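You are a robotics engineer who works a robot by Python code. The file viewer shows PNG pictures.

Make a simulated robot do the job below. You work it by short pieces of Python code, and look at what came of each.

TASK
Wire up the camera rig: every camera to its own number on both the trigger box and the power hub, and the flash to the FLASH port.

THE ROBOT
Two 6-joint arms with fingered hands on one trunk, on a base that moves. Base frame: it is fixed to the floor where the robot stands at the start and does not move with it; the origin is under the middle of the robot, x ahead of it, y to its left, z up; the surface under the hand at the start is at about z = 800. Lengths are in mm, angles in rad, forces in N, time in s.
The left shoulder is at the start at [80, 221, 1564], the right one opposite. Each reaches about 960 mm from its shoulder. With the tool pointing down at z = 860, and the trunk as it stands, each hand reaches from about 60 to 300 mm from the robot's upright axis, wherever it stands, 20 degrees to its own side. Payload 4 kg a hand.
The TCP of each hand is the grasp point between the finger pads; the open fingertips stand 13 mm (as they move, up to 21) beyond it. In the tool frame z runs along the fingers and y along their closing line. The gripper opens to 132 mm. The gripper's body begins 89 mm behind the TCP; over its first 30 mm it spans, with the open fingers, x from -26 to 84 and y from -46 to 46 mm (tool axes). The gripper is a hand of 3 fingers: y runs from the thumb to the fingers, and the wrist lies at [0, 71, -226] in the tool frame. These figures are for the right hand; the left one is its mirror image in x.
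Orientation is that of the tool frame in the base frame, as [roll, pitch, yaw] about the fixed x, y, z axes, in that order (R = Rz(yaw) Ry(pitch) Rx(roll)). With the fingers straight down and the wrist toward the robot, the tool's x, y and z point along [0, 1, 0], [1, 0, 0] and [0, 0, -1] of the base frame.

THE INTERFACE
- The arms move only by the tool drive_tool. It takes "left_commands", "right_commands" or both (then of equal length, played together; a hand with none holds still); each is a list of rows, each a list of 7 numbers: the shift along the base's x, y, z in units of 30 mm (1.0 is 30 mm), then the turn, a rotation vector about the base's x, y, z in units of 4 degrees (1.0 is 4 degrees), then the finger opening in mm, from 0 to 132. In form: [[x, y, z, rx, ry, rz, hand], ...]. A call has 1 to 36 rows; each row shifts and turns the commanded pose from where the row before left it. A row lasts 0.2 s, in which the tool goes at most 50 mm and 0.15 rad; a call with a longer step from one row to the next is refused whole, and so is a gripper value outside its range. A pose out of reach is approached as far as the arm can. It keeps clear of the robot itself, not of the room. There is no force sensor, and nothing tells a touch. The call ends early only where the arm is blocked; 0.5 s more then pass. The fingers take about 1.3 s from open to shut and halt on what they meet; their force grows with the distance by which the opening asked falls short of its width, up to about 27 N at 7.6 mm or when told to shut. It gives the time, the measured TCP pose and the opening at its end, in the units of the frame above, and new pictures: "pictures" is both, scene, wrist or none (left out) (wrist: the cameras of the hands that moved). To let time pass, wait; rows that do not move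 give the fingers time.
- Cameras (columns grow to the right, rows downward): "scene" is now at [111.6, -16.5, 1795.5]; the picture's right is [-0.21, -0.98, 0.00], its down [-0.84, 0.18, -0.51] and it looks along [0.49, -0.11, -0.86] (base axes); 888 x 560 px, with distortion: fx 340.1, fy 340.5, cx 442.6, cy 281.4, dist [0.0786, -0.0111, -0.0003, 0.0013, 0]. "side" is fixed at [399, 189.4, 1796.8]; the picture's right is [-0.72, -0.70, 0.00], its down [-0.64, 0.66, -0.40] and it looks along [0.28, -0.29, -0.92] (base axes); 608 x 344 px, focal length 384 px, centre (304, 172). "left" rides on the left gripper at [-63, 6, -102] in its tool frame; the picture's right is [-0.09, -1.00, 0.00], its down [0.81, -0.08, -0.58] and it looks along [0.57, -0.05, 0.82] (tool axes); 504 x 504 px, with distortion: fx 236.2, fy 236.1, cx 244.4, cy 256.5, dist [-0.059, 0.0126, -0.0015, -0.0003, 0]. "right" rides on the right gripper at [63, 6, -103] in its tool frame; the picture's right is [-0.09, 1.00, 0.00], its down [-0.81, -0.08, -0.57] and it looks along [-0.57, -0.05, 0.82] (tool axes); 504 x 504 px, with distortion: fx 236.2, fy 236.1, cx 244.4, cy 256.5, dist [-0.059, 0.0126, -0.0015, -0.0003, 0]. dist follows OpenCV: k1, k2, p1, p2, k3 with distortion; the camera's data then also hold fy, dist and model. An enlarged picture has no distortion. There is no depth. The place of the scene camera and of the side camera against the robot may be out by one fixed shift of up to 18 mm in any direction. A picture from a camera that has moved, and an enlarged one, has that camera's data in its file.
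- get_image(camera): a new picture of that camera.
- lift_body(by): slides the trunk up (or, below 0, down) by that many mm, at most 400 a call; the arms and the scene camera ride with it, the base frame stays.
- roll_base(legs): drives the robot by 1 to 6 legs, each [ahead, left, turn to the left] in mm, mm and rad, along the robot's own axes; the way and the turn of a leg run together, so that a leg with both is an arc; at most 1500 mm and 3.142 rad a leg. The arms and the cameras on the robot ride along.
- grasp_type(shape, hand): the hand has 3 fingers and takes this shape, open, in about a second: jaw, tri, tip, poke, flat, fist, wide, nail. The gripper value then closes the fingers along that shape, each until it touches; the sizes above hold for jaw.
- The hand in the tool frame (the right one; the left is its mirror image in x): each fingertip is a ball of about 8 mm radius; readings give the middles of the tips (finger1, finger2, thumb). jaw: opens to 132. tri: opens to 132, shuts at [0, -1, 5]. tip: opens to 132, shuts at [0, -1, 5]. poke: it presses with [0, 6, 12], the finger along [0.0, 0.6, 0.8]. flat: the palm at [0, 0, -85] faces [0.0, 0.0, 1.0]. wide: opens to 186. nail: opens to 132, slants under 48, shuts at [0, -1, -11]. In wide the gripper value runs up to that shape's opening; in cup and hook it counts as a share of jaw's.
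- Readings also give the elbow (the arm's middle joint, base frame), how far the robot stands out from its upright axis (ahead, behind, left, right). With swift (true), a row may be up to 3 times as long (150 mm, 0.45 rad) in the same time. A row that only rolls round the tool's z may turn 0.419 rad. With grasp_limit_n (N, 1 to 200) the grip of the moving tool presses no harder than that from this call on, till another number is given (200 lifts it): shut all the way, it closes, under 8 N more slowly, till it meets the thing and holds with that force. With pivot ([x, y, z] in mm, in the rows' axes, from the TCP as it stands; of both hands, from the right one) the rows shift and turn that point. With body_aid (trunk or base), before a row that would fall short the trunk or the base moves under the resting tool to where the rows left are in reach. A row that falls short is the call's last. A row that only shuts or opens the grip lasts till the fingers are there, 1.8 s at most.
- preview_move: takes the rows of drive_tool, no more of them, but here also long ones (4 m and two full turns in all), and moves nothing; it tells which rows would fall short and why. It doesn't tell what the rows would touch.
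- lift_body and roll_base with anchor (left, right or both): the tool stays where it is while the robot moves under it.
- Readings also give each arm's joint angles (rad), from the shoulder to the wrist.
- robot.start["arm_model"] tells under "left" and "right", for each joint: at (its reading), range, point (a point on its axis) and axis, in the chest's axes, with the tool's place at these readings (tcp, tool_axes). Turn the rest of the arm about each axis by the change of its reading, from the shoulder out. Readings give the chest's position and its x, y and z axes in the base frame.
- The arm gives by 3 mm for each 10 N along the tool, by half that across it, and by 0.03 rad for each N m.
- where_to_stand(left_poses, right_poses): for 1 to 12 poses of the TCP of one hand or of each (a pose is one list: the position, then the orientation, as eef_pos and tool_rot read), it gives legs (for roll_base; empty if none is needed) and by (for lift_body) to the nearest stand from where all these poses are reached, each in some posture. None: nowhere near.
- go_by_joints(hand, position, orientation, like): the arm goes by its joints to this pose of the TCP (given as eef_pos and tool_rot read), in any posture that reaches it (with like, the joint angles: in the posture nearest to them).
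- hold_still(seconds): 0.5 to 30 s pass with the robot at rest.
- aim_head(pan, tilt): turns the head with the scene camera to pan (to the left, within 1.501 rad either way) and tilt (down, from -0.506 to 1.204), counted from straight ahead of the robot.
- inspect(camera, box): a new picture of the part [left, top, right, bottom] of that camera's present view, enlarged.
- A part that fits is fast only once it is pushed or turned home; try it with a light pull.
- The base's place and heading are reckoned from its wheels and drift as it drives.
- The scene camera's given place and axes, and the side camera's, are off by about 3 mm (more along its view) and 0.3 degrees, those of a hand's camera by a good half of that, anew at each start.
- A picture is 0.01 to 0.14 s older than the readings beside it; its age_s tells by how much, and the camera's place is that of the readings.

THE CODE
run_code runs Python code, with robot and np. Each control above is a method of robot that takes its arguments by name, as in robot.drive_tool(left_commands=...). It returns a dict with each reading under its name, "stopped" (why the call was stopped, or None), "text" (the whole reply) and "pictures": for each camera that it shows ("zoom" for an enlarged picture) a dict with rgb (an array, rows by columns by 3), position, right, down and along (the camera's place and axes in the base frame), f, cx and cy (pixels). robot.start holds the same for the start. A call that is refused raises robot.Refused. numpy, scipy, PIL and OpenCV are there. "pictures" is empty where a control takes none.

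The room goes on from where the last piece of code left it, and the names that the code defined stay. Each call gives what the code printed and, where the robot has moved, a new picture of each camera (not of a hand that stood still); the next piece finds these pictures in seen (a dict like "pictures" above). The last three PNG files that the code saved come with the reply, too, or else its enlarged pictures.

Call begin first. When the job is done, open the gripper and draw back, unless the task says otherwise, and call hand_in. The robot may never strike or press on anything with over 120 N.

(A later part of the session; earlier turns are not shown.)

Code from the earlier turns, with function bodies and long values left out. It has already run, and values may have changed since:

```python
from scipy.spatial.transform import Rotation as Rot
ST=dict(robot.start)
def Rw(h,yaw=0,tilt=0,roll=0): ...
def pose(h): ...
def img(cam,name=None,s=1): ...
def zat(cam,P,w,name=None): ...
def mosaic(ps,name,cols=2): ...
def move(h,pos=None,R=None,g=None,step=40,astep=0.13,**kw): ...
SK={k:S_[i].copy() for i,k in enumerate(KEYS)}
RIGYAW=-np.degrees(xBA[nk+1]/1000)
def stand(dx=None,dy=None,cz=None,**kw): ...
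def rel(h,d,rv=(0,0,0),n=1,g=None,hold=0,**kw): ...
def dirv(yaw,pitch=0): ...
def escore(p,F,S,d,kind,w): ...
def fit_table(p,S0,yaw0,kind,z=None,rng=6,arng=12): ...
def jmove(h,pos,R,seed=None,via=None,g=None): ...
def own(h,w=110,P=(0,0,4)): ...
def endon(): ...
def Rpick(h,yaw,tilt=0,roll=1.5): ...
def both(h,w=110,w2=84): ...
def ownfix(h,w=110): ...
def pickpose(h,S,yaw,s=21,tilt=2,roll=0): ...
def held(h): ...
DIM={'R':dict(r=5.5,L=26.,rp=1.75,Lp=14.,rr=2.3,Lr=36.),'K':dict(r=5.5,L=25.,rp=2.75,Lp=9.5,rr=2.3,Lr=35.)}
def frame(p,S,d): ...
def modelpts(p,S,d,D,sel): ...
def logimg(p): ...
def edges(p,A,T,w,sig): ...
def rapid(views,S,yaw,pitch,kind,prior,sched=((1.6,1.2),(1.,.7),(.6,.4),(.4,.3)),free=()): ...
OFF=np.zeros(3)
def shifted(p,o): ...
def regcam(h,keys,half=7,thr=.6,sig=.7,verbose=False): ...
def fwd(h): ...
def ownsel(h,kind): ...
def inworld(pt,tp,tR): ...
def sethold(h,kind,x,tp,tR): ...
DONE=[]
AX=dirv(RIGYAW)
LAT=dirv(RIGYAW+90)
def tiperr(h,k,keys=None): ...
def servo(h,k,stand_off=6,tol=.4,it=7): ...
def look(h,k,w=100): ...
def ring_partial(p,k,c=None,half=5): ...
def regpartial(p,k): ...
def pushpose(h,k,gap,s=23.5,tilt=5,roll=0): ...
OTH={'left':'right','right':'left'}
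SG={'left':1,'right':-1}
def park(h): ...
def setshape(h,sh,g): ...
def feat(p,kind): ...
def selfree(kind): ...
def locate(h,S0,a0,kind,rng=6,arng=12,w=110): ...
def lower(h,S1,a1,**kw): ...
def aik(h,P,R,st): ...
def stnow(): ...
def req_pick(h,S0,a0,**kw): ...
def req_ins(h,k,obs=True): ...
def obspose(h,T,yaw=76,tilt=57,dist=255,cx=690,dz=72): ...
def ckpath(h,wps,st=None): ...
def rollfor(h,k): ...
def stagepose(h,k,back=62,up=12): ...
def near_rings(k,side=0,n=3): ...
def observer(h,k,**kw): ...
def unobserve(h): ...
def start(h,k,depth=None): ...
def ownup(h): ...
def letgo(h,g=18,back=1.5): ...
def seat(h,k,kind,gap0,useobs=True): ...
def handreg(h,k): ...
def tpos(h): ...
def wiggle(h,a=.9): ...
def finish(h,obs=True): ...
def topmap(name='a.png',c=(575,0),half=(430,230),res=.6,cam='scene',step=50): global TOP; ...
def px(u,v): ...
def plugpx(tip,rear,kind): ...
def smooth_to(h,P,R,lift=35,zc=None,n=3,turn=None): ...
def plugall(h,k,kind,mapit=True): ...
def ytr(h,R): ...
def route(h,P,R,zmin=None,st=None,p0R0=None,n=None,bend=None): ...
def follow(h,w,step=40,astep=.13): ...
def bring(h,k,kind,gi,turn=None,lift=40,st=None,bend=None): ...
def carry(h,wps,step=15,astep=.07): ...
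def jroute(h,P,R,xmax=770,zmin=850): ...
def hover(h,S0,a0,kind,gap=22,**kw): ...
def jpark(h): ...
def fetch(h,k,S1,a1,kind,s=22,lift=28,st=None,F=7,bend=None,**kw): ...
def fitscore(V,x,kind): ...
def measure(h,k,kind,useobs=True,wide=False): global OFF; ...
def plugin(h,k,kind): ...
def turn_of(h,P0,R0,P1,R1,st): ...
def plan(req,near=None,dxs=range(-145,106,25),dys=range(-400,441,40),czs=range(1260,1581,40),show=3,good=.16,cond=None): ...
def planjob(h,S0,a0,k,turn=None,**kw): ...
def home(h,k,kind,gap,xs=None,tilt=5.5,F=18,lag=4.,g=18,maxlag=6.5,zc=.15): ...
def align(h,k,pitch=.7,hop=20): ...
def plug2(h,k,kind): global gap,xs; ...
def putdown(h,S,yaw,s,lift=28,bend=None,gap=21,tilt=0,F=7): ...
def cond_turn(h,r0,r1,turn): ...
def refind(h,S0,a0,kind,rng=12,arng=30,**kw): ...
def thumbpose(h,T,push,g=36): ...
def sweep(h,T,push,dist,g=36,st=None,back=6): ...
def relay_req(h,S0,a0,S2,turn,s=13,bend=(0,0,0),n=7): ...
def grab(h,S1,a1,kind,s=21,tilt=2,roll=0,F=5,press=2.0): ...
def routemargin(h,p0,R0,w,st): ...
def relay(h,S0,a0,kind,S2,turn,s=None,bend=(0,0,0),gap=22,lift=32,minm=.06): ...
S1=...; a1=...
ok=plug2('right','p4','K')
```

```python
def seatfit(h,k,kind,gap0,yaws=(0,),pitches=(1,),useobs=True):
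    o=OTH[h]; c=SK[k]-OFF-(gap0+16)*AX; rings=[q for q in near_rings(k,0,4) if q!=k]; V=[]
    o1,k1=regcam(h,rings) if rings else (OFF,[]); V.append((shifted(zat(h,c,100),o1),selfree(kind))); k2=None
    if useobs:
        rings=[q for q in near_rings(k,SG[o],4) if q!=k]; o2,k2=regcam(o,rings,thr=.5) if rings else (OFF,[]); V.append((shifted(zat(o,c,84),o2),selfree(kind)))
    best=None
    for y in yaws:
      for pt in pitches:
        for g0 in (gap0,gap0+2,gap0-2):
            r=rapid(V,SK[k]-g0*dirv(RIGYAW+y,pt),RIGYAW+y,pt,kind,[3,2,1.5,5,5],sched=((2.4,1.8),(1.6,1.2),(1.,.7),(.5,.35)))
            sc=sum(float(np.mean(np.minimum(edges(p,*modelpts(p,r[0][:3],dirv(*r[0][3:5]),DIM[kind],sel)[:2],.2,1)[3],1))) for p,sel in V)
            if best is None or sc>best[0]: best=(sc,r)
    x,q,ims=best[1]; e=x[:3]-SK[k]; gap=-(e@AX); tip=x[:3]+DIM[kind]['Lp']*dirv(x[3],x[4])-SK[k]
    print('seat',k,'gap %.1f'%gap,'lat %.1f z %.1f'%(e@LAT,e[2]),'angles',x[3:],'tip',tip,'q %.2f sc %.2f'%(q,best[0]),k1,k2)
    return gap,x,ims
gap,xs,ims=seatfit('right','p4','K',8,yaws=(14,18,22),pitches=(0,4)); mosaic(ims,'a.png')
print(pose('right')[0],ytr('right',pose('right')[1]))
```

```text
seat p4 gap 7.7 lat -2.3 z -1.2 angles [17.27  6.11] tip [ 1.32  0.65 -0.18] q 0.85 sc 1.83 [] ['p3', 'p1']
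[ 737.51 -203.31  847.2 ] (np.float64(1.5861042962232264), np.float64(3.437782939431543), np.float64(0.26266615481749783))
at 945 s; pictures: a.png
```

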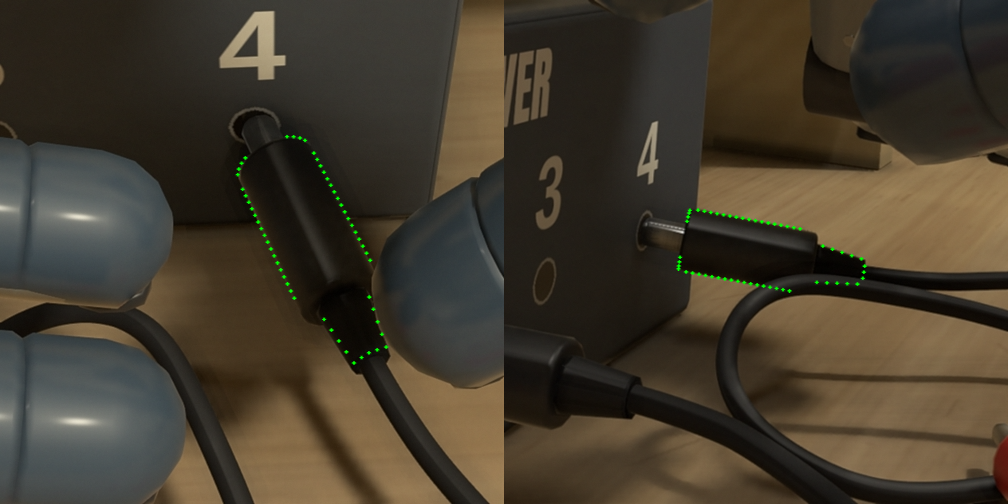

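```python
h='right'; k='p4'
rel(h,[-8,0,25],n=2); setshape(h,'jaw',20)
R=Rw(h,xs[3]-2,xs[4]+5.5); c=xs[:3]-22.3*dirv(xs[3],xs[4]); P=c+[0,0,.3]-R@[0,-.5,4.4]-OFF
move(h,P+[-3,0,26],R,g=20,step=15); rel(h,[0,0,0],hold=1); i1=ownup(h)
for i in range(4):
    d=P-tpos(h)
    if i>0 and np.linalg.norm(d)<.9: break
    rel(h,d,n=4 if i==0 else 1,hold=3)
print(P-tpos(h)); mosaic([i1,ownup(h),look(h,k)[1]],'a.png',3)
```

```text
[0.35 0.32 0.45]
at 953 s; pictures: scene, right, side, a.png
```

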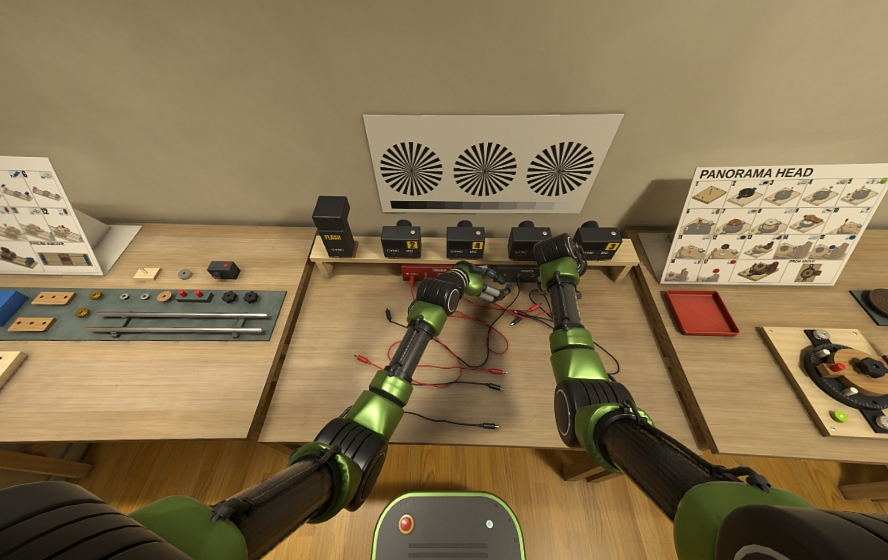

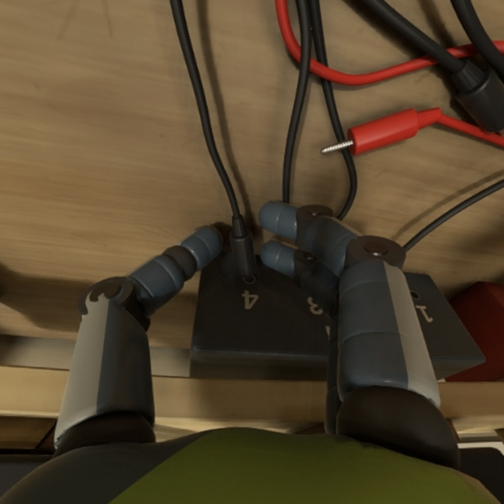

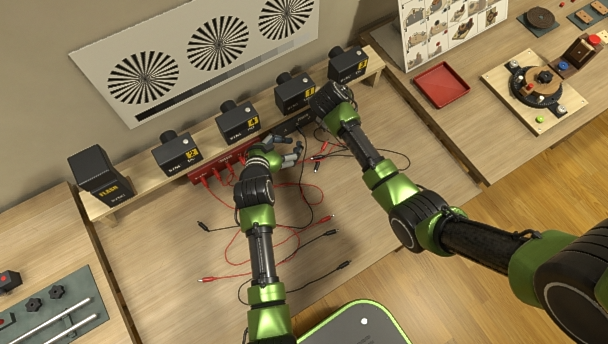

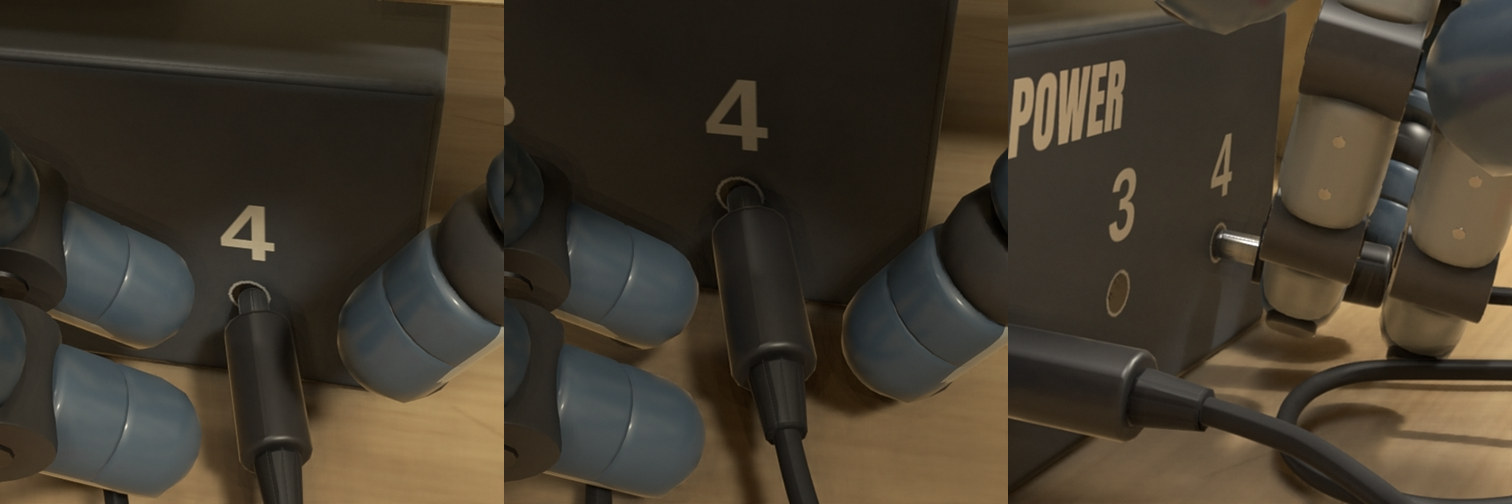

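```python
rel(h,[0,0,0],g=0,grasp_limit_n=8,hold=2); i0=ownup(h); print(ST[h+'_finger_gap'])
p0,R0=pose(h); T=SK[k]-OFF+1.*AX; R1=Rw(h,RIGYAW-.5,5.5); dR=R1@R0.T
n=8
for t in np.linspace(0,1,3)[1:]:
    Rt=Rot.from_rotvec(Rot.from_matrix(dR).as_rotvec()*t).as_matrix()
    move(h,T+Rt@(p0-T)+AX*1.2*t,Rt@R0,step=1.5,astep=.04)
rel(h,[0,0,0],hold=2)
print(tpos(h)+OFF-SK[k],ytr(h,pose(h)[1])); mosaic([i0,ownup(h),look(h,k)[1]],'a.png',3)
```

```text
8.0
[-28.84   0.61   3.7 ] (np.float64(-1.1938151382980486), np.float64(5.385821269127196), np.float64(-0.14789230453444815))
at 958 s; pictures: scene, right, side, a.png
```

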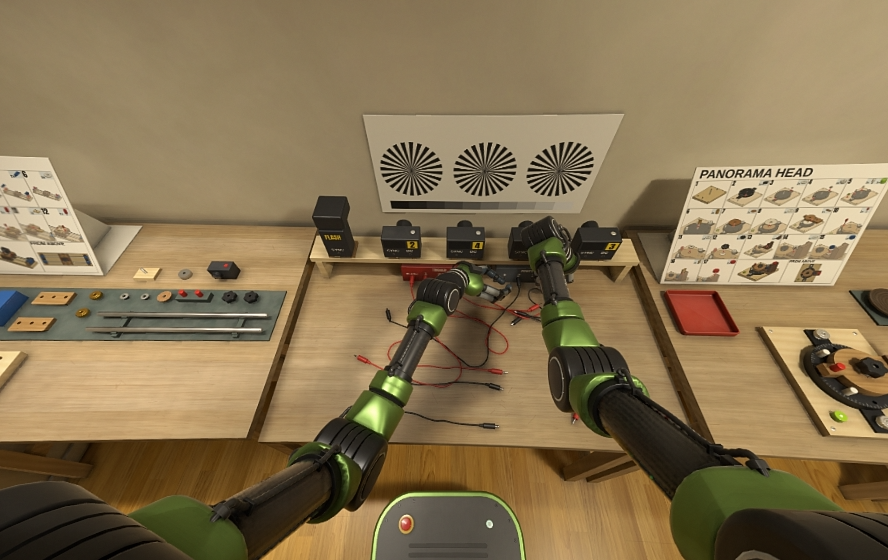

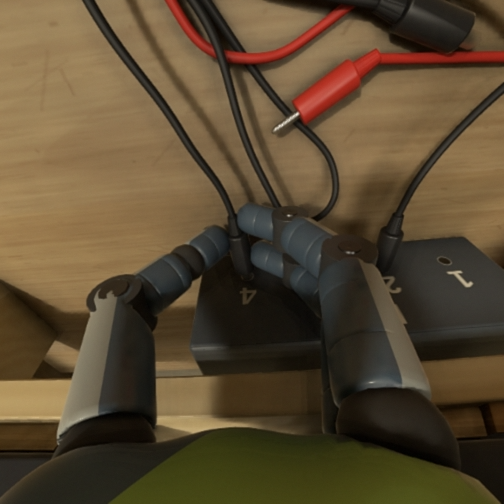

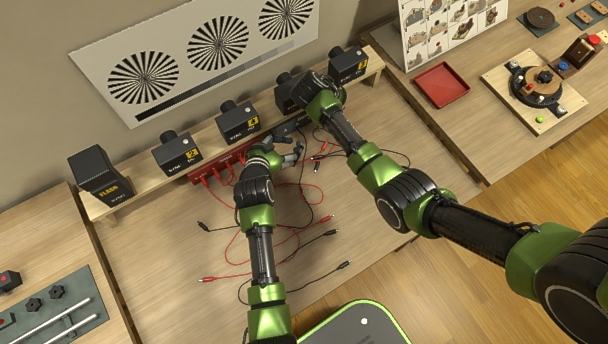

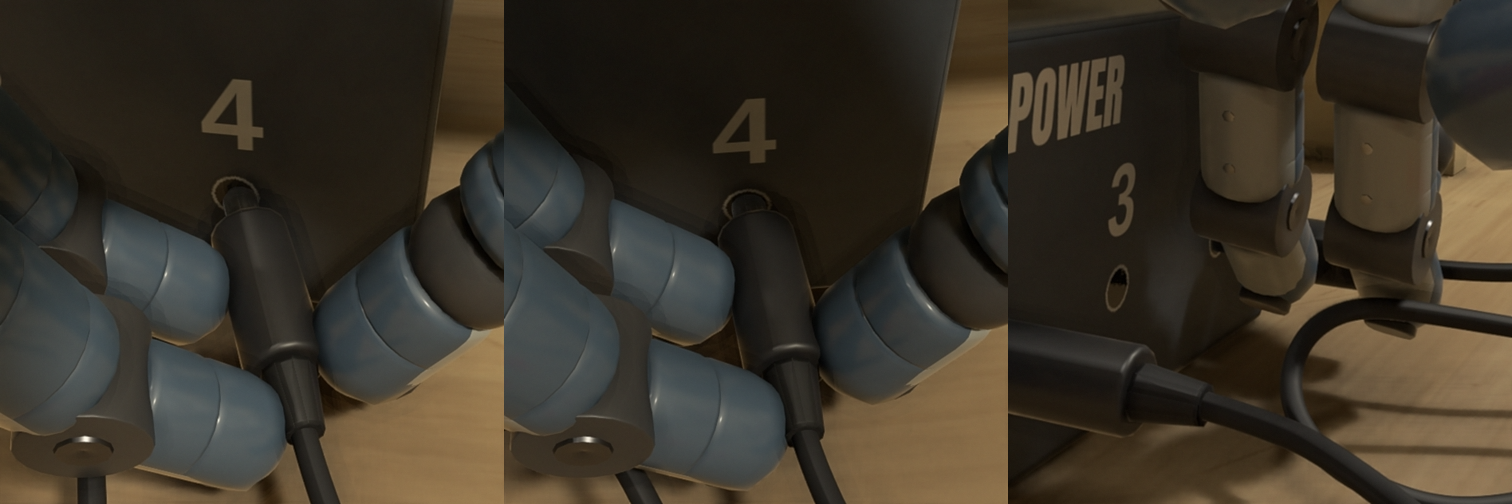

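```python
V=[(shifted(zat(h,SK[k]-OFF-22*AX,100),OFF),selfree('K'))]
for y in (0,5):
    x,q,ims=rapid(V,SK[k]-6.5*dirv(RIGYAW+y,1),RIGYAW+y,1,'K',[2,2,.3,5,1],sched=((2.,1.5),(1.,.7),(.5,.35))); print(x[:3]-SK[k],x[3:],q)
mosaic(ims,'a.png')
```

```text
[-7.38 -1.39 -0.02] [-0.79  1.27] 0.7454545454545455
[-7.16 -0.93 -0.  ] [4.13 2.15] 0.9090909090909091
at 958 s; pictures: a.png
```

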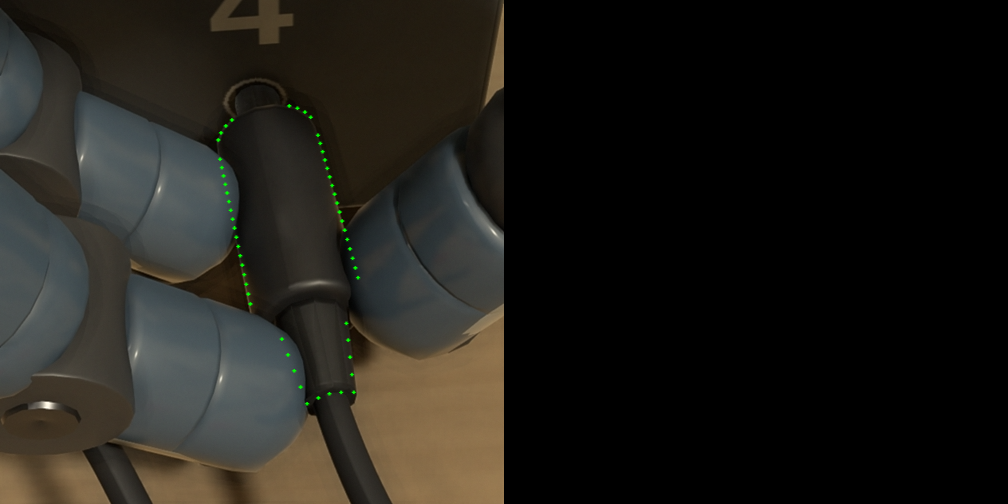

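```python
def pushloop(h,k,gap,F=18,lag=4.,g=18,maxlag=6.5,zc=.15,release=True):
    ims=[]; xa=tpos(h); rel(h,[0,0,0],g=0,grasp_limit_n=F,hold=2); ims.append(ownup(h)); x0=(tpos(h)+xa)/2; cmd=0; a=0; log=[]; up=0
    for i in range(7):
        L=min(lag+.6*i,maxlag); st=min(a,gap)+L-cmd+(min(2.,max(0,gap-a-1)) if i<3 else 0)
        if st>.2: rel(h,st*AX+[0,0,zc*L-up],n=max(1,int(st)),hold=2); cmd+=st; up=zc*L
        wiggle(h); a1=tpos(h)-x0; prev_=a; a=a1@AX; log.append('%.1f:%s'%(cmd,a1.round(1).tolist()))
        if a>gap-.5 and (cmd-a>lag-.8) and a-prev_<1.: break
        if a>gap+1.2: break
    print('push',' '.join(log),'gap was %.1f'%gap,ST[h+'_finger_gap']); ims.append(ownup(h))
    rel(h,-max(0,cmd-a-.7)*AX-[0,0,up],hold=1)
    if release: letgo(h,g=g,back=0)
    return ims
rel(h,[0,2.3,0],[0,0,-2],n=3,hold=2)
ims=pushloop(h,k,7.0); gap,xs,im4=seatfit(h,k,'K',1); mosaic(ims+im4,'a.png',2)
```

```text
push 6.0:[3.4, 0.4, 0.3] 10.0:[8.2, 0.3, 0.2] gap was 7.0 7.5
seat p4 gap -0.2 lat -0.1 z -0.2 angles [-1.59  0.53] tip [ 9.67 -0.33 -0.08] q 0.94 sc 1.74 ['p1'] ['p3', 'p1']
at 974 s; pictures: scene, right, side, a.png
```

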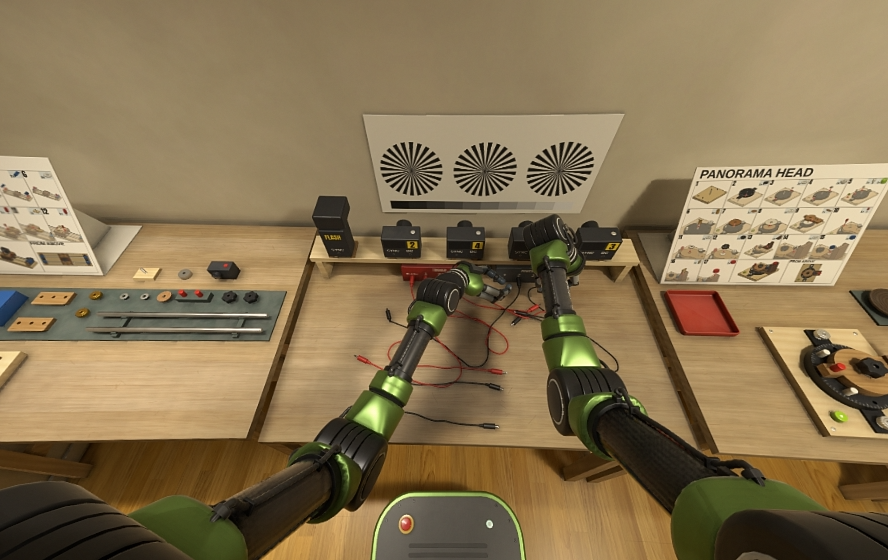

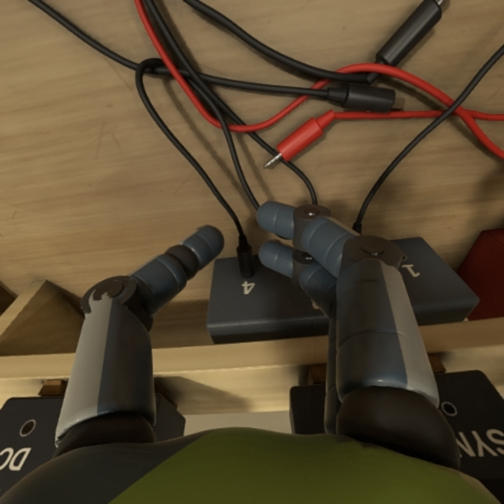

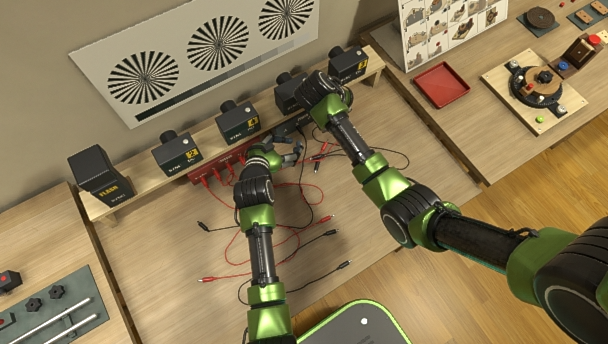

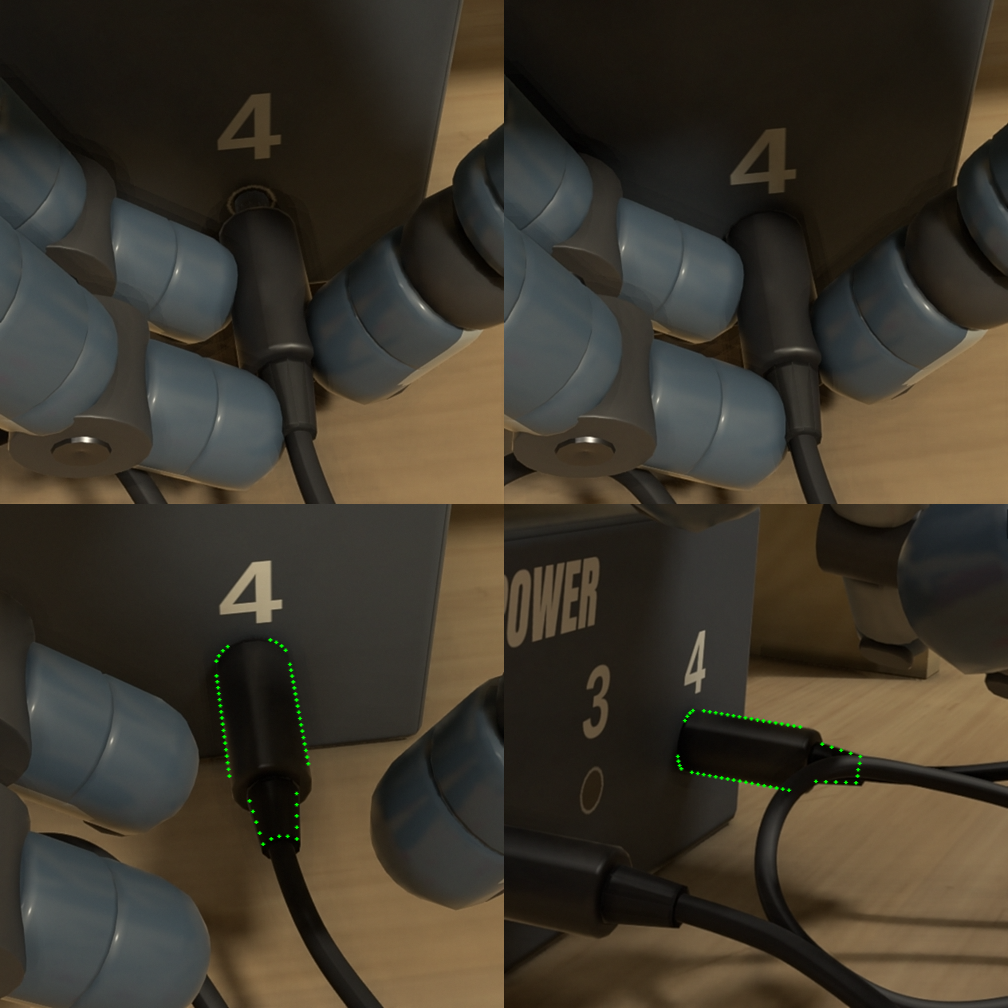

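```python
DONE.append('p4'); finish('right'); topmap('c.png',c=(600,-130),half=(280,230),res=.33)
```

```text
at 982 s; pictures: scene, right, left, side, c.png
```

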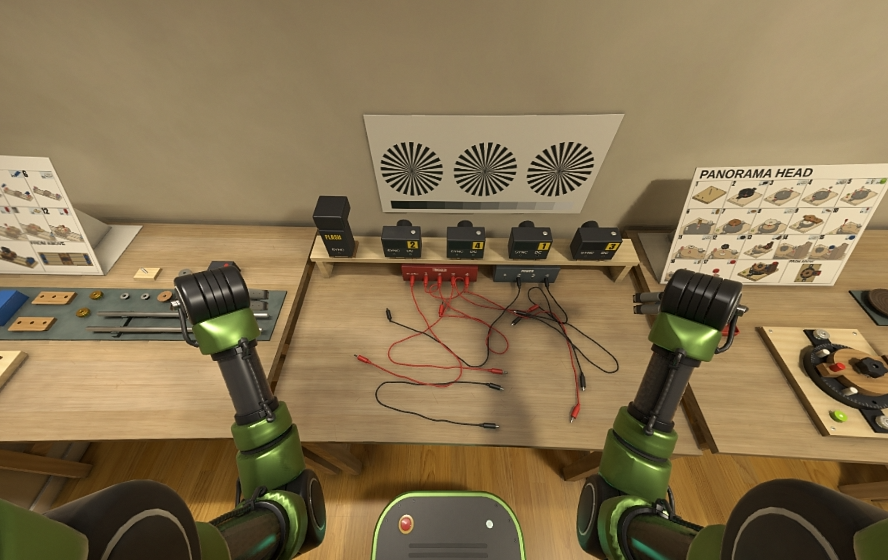

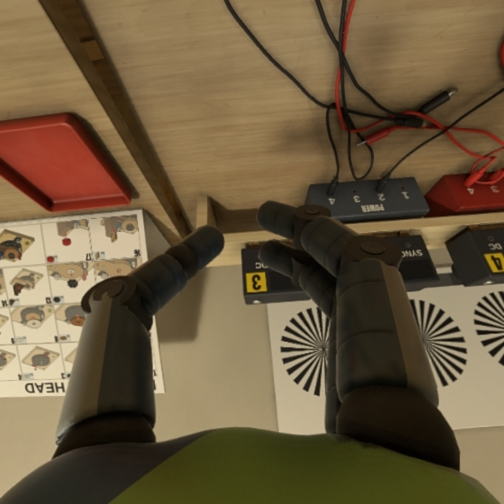

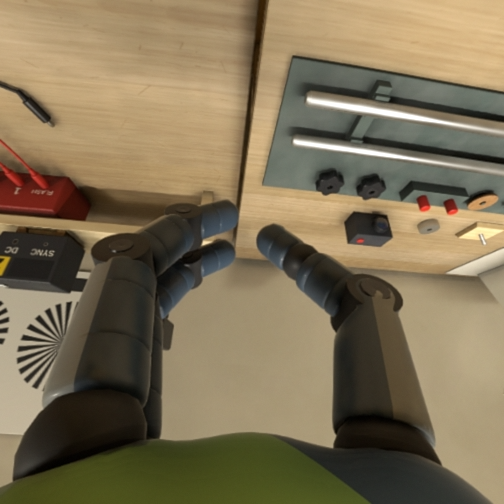

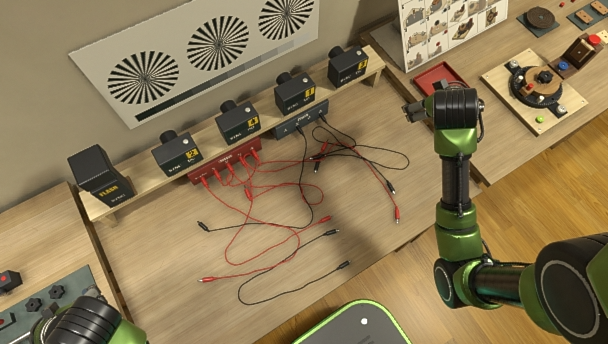

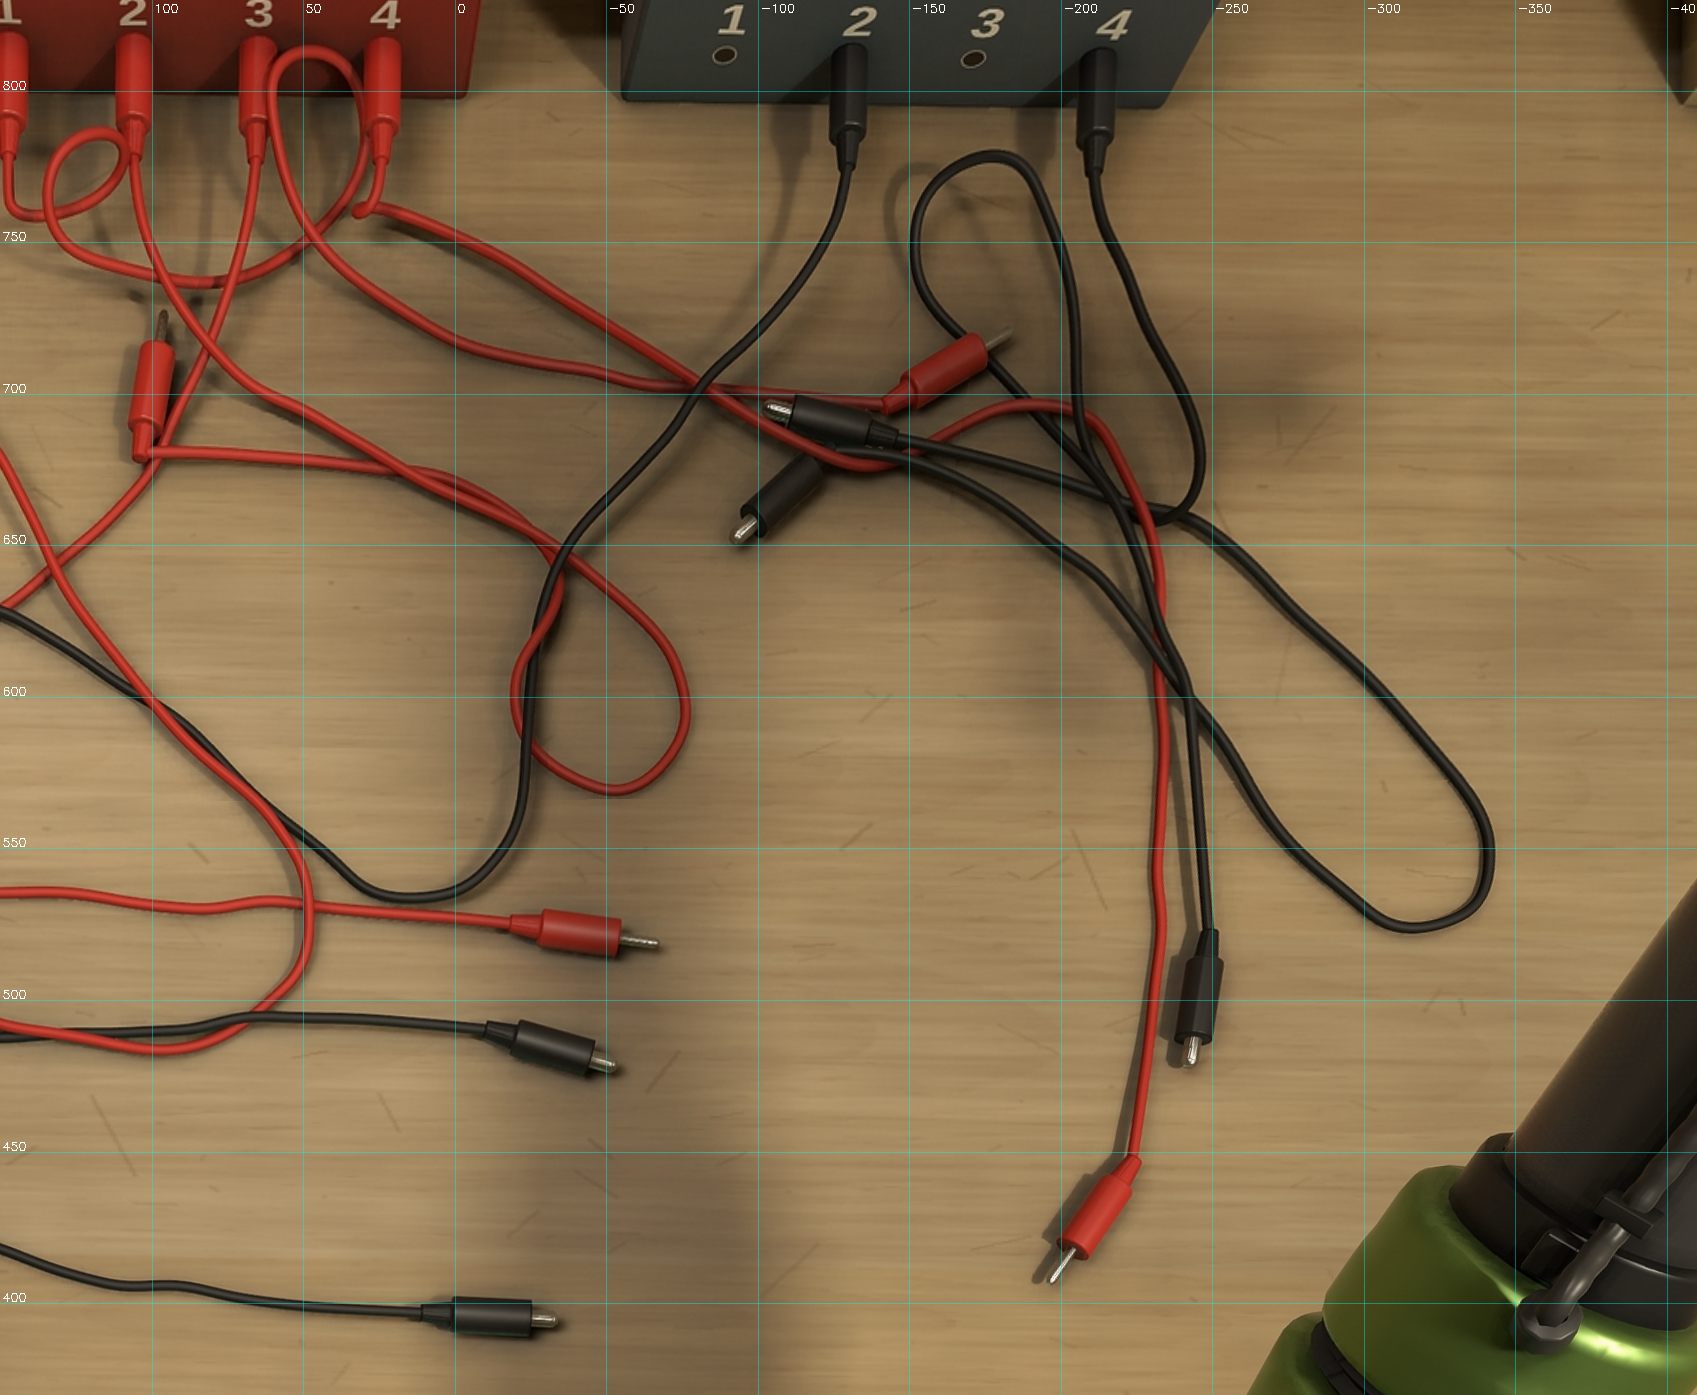

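```python
S0,a0=plugpx((733,541),(838,441),'K'); print(S0,a0)
h='right'; s=11.5
req,cond=relay_req(h,S0,a0,(610,-120),-120,s,(-90,0,0)); st,m=plan(req,cond=cond,show=2)
if m>.06:
    stand(*st); S1,a1,im=hover(h,S0,a0,'K',gap=21,s=s,tilt=0); mosaic([im,img(h)],'a.png')
```

```text
[ 662.54 -103.5 ] 133.60281897270363
plan [(-0.16, [80, -120, 1260]), (-0.16, [105, -200, 1300])]
at 982 s; pictures: none, as the robot has not moved
```

```python
sts=[(a,b,c) for a in (-70,5,55,105) for b in range(-400,441,60) for c in range(1260,1581,60)]
for hh in('right','left'):
    out=[]
    for yaw in range(-180,180,15):
        P,R=pickpose(hh,S0,yaw,s=0,tilt=0); ms=[(aik(hh,P,R,st)[0],st) for st in sts]; m,st=max(ms); out.append((yaw,round(m,2),st))
    print(hh,out)
```

```text
right [(-180, 0.5, (105, -100, 1380)), (-165, np.float64(0.44), (105, -220, 1320)), (-150, np.float64(0.35), (105, -160, 1380)), (-135, np.float64(0.25), (105, -160, 1380)), (-120, np.float64(0.15), (105, -160, 1380)), (-105, np.float64(0.09), (105, -40, 1440)), (-90, np.float64(0.06), (105, -40, 1440)), (-75, np.float64(0.07), (105, 260, 1440)), (-60, np.float64(0.15), (105, 320, 1440)), (-45, np.float64(0.22), (105, 320, 1440)), (-30, np.float64(0.34), (105, 380, 1380)), (-15, np.float64(0.45), (105, 440, 1320)), (0, 0.5, (105, 440, 1320)), (15, 0.5, (105, 440, 1320)), (30, 0.5, (105, 380, 1380)), (45, 0.5, (105, -40, 1380)), (60, 0.5, (105, -100, 1380)), (75, 0.5, (105, -100, 1320)), (90, 0.5, (105, 440, 1320)), (105, 0.5, (105, 440, 1320)), (120, 0.5, (105, 380, 1320)), (135, 0.5, (105, 320, 1380)), (150, 0.5, (105, -100, 1320)), (165, 0.5, (105, -100, 1380))]
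left [(-180, 0.5, (105, -40, 1320)), (-165, 0.5, (105, 20, 1320)), (-150, 0.5, (105, -40, 1380)), (-135, 0.5, (55, -220, 1380)), (-120, 0.5, (55, -400, 1380)), (-105, np.float64(0.46), (55, -400, 1440)), (-90, np.float64(0.49), (105, -100, 1440)), (-75, 0.5, (105, -100, 1380)), (-60, 0.5, (55, -100, 1320)), (-45, 0.5, (105, -160, 1380)), (-30, 0.5, (55, -280, 1380)), (-15, np.float64(0.5), (55, -400, 1380)), (0, np.float64(0.46), (105, -400, 1440)), (15, np.float64(0.36), (105, -400, 1440)), (30, np.float64(0.23), (105, -400, 1440)), (45, np.float64(0.13), (105, -400, 1440)), (60, np.float64(0.07), (105, -160, 1440)), (75, np.float64(0.07), (105, -160, 1440)), (90, np.float64(0.07), (105, -160, 1440)), (105, np.float64(0.1), (105, -160, 1440)), (120, np.float64(0.16), (105, -40, 1380)), (135, np.float64(0.26), (105, -40, 1380)), (150, np.float64(0.35), (105, 20, 1320)), (165, np.float64(0.43), (105, 20, 1320))]
at 982 s; pictures: none, as the robot has not moved
```

```python
for hh,ys in (('right',range(150,-1,-15)),('left',range(-30,-181,-15))):
  for st in [(105,320,1380),(105,200,1380),(105,80,1380),(105,-100,1380),(105,-250,1380),(30,80,1380)]:
    o=[]
    for yaw in ys:
        P,R=pickpose(hh,S0,yaw,s=0,tilt=0); m,q=aik(hh,P,R,st); o.append('%d:%.2f(%s)'%(yaw,m,'-' if q is None else '%.1f'%q[6]))
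    print(hh,st,' '.join(o))
```

```text
right (105, 320, 1380) 150:0.38(1.6) 135:0.50(1.8) 120:0.50(2.1) 105:0.48(2.3) 90:0.38(2.6) 75:0.04(3.0) 60:0.03(-3.0) 45:0.36(-2.6) 30:0.47(-2.3) 15:0.50(-2.1) 0:0.50(-1.8)
right (105, 200, 1380) 150:0.48(1.8) 135:0.43(2.0) 120:0.39(2.3) 105:0.36(2.6) 90:0.09(2.9) 75:-0.02(-3.0) 60:0.32(-2.7) 45:0.38(-2.4) 30:0.41(-2.1) 15:0.46(-1.9) 0:0.37(-1.7)
right (105, 80, 1380) 150:0.42(2.0) 135:0.37(2.3) 120:0.34(2.6) 105:0.10(2.9) 90:-0.04(-3.0) 75:0.30(-2.7) 60:0.36(-2.4) 45:0.40(-2.1) 30:0.44(-1.9) 15:0.37(-1.7) 0:0.22(-1.5)
right (105, -100, 1380) 150:0.49(2.4) 135:0.33(2.7) 120:-0.01(3.0) 105:0.08(-2.9) 90:0.41(-2.6) 75:0.50(-2.3) 60:0.50(-2.0) 45:0.49(-1.8) 30:0.38(-1.6) 15:0.24(-1.4) 0:0.12(-1.1)
right (105, -250, 1380) 150:0.41(2.6) 135:0.05(3.0) 120:0.05(-3.0) 105:0.35(-2.6) 90:0.32(-2.3) 75:0.30(-2.0) 60:0.27(-1.7) 45:0.18(-1.5) 30:0.06(-1.2) 15:-0.22(-) 0:-0.29(-)
right (30, 80, 1380) 150:0.48(2.0) 135:0.50(2.2) 120:0.46(2.5) 105:0.12(2.9) 90:-0.05(-3.0) 75:0.30(-2.7) 60:0.50(-2.4) 45:0.50(-2.1) 30:0.45(-1.9) 15:0.39(-1.6) 0:0.33(-1.4)
left (105, 320, 1380) -30:-1.12(-) -45:-1.04(-) -60:-0.96(-) -75:-0.87(-) -90:-0.80(-) -105:-0.73(-) -120:-0.69(-) -135:-0.66(-) -150:-0.66(-) -165:-0.68(-) -180:-0.73(-)
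left (105, 200, 1380) -30:-0.67(-) -45:-0.59(-) -60:-0.51(-) -75:-0.43(-) -90:-0.36(-) -105:-0.30(-) -120:-0.26(-) -135:-0.25(-) -150:-0.25(-) -165:-0.28(-) -180:-0.34(-)
left (105, 80, 1380) -30:-0.26(-) -45:-0.03(-1.3) -60:0.14(-1.6) -75:0.23(-1.9) -90:0.27(-2.2) -105:0.30(-2.5) -120:0.12(-2.9) -135:-0.02(3.0) -150:0.34(2.6) -165:0.31(2.3) -180:0.25(2.0)
left (105, -100, 1380) -30:0.38(-1.6) -45:0.48(-1.8) -60:0.49(-2.0) -75:0.50(-2.3) -90:0.43(-2.6) -105:0.10(-2.9) -120:-0.03(3.0) -135:0.32(2.7) -150:0.49(2.4) -165:0.50(2.1) -180:0.50(1.9)
left (105, -250, 1380) -30:0.47(-1.8) -45:0.42(-2.1) -60:0.38(-2.3) -75:0.35(-2.6) -90:0.07(-2.9) -105:0.00(3.0) -120:0.34(2.7) -135:0.38(2.4) -150:0.41(2.1) -165:0.46(1.9) -180:0.36(1.6)
left (30, 80, 1380) -30:-0.50(-) -45:-0.42(-) -60:-0.34(-) -75:-0.27(-) -90:-0.21(-) -105:0.03(-2.5) -120:0.05(-3.0) -135:0.07(2.9) -150:0.01(2.4) -165:-0.22(-) -180:-0.28(-)
at 982 s; pictures: none, as the robot has not moved
```

```python
for S2,turn,bend in [((585,-110),-70,(-40,0,0)),((560,-110),-50,(-20,0,0)),((540,-130),10,(0,15,0))]:
    req,cond=relay_req(h,S0,a0,S2,turn,s,bend); print(S2,turn); st,m=plan(req,cond=cond,show=2)
```

```text
(585, -110) -70
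plan [(0.16, [105, 440, 1380]), (0.16, [105, 440, 1420])]
(560, -110) -50
plan [(0.16, [80, 240, 1420]), (0.19, [80, 240, 1460])]
(540, -130) 10
plan [(0.18, [80.0, 77.0, 1380.0]), (0.18, [80, 80, 1380])]
at 982 s; pictures: none, as the robot has not moved
```

```python
stand(80,240,1440); S1,a1,im=hover(h,S0,a0,'K',gap=21,s=s,tilt=0); mosaic([im,img(h)],'a.png')
```

```text
base [ 86.08 239.68   0.01] chest [  86.84  242.63 1438.8 ]
path 0.26 [ 0.37  0.31  0.    1.18  0.67 -1.23  1.86]
found [ 660.56 -101.07  806.1 ] 132.8 0.8363636363636363
at 1001 s; pictures: scene, right, left, side, a.png
```

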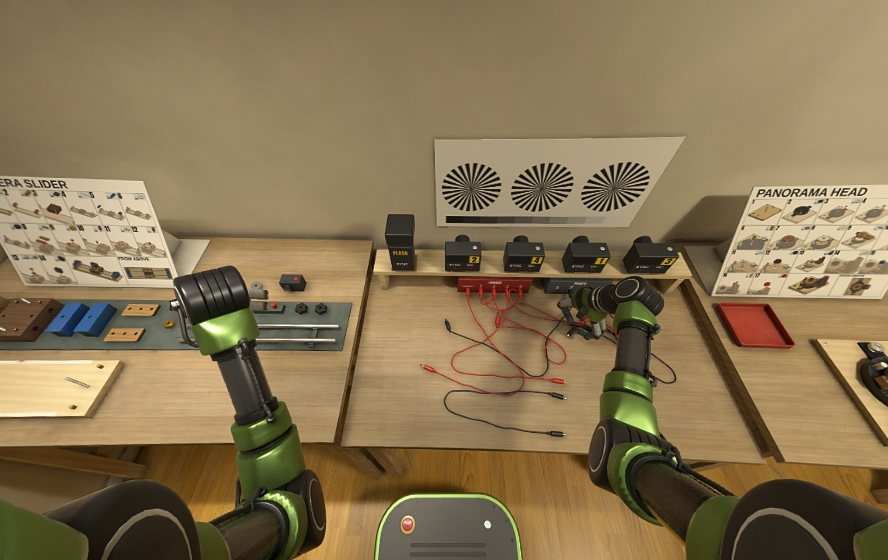

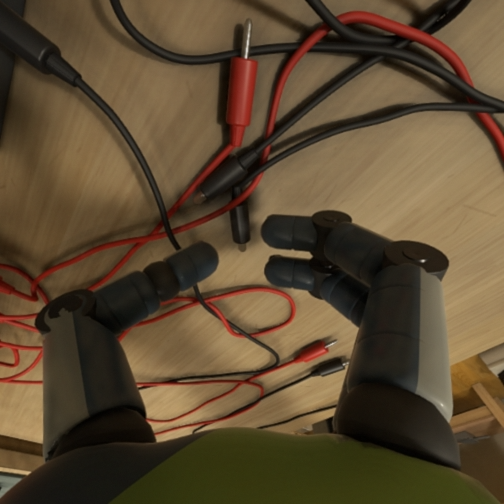

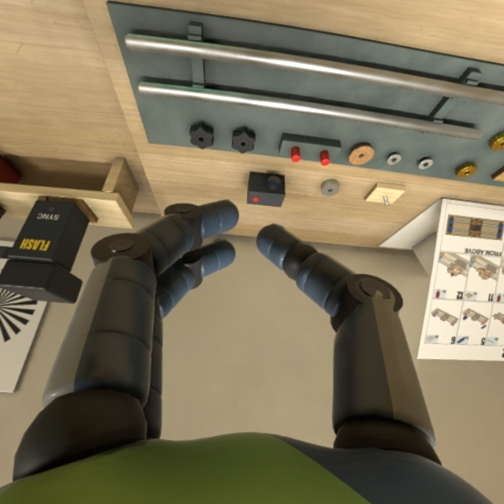

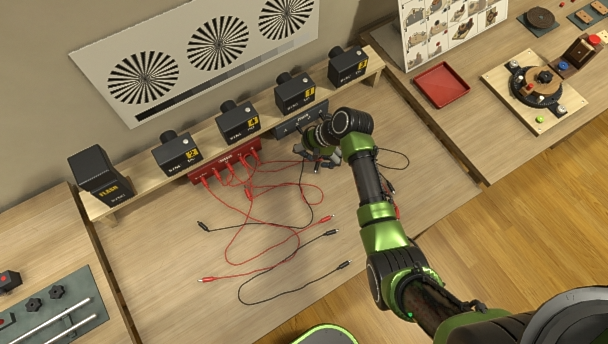

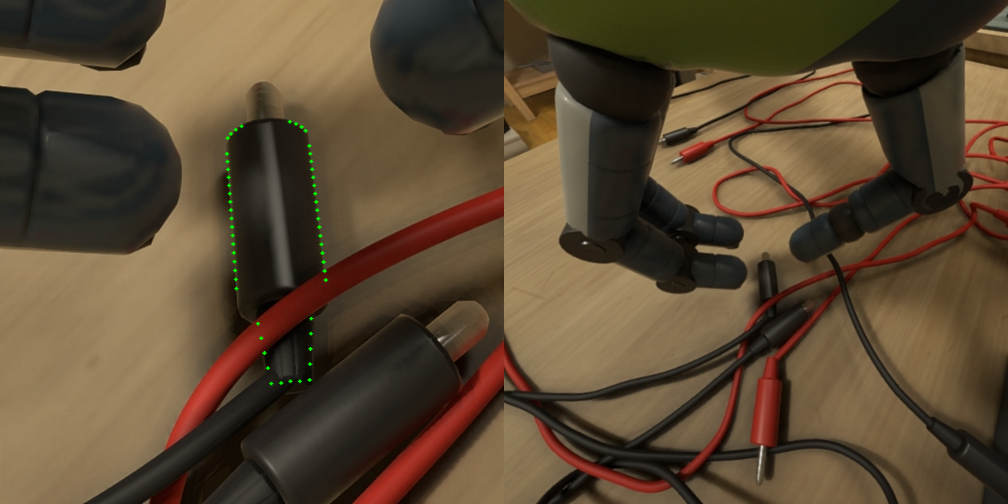

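```python
P,R=pickpose(h,S1,a1,s=-1,tilt=0); move(h,P+[0,0,14],R,step=15); rel(h,[0,0,0],hold=2); i0=ownup(h)
rel(h,P+[0,0,2.5]-tpos(h),n=3,hold=2); i1=ownup(h)
P,R=pickpose(h,S1,a1,s=11.5,tilt=0); rel(h,P+[0,0,2.5]-tpos(h),n=4,hold=3); print(tpos(h)-P); mosaic([i0,i1,ownup(h)],'a.png',3)
```

```text
[-0.11 -0.12  3.43]
at 1006 s; pictures: scene, right, side, a.png
```

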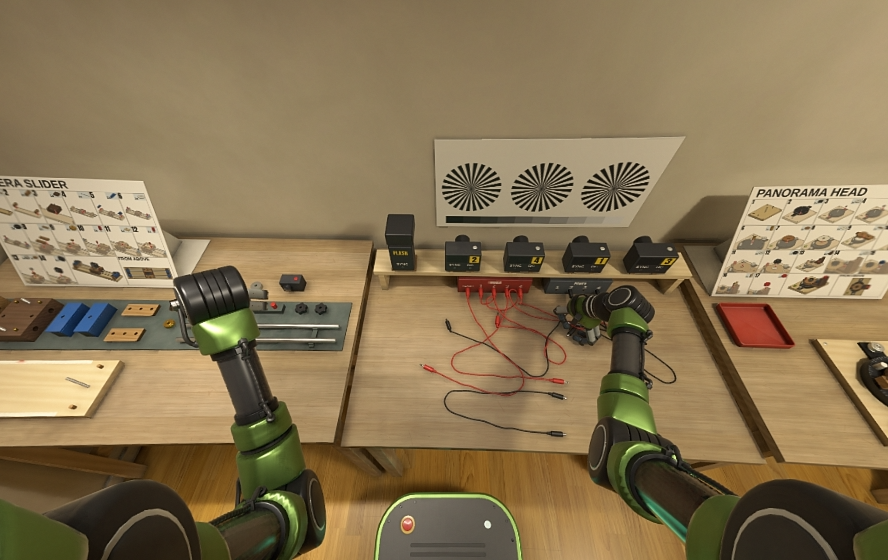

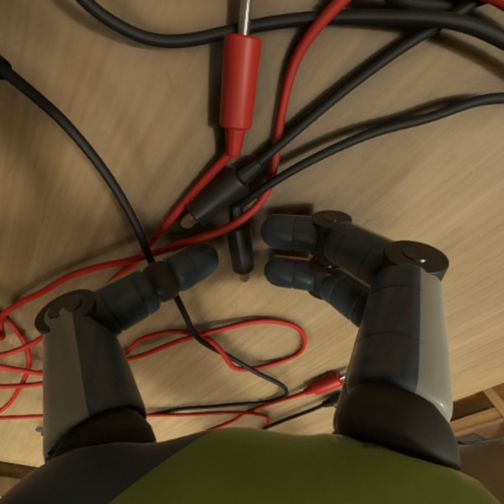

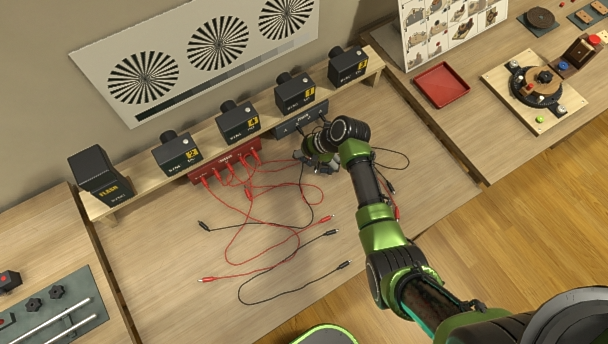

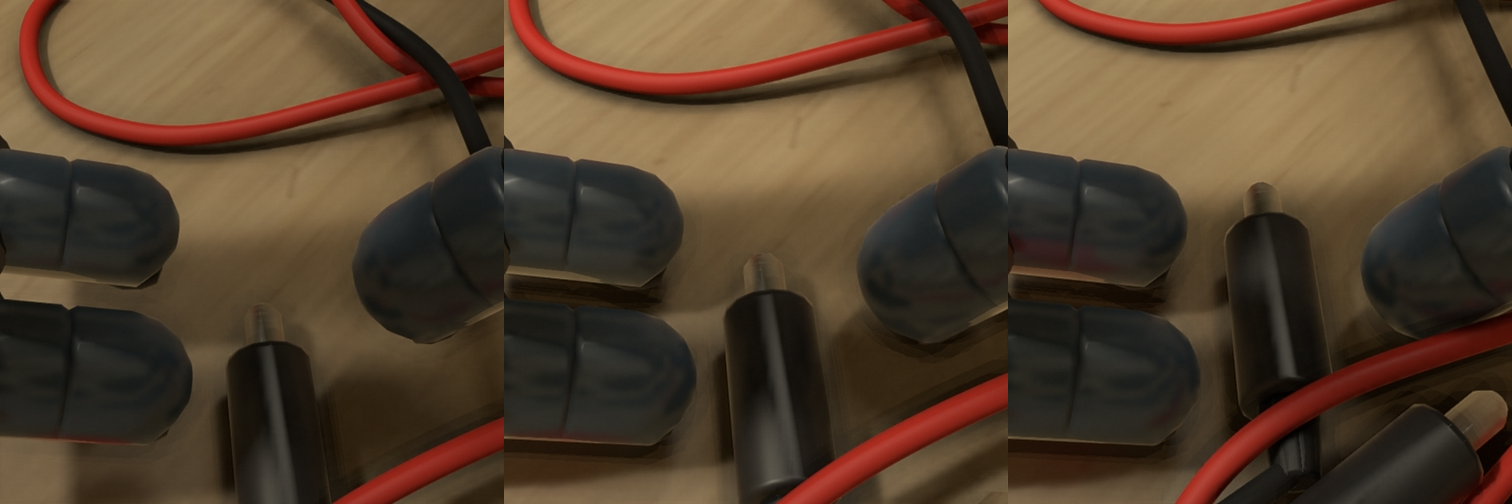

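```python
rel(h,P-tpos(h)+[0,0,-2],n=2,hold=3); print('down',pose(h)[0]); rel(h,[0,0,0],g=0,grasp_limit_n=5,hold=1); i0=ownup(h); print(ST[h+'_finger_gap'])
rel(h,[0,0,6],n=2,hold=1); rel(h,[0,0,0],g=0,grasp_limit_n=7); rel(h,30*dirv(a1+10),n=5,hold=2); print(ST[h+'_finger_gap']); mosaic([i0,ownup(h),img(h)],'a.png',3)
```

```text
down [ 668.86 -107.35  798.1 ]
6.4
5.8
at 1011 s; pictures: scene, right, side, a.png
```

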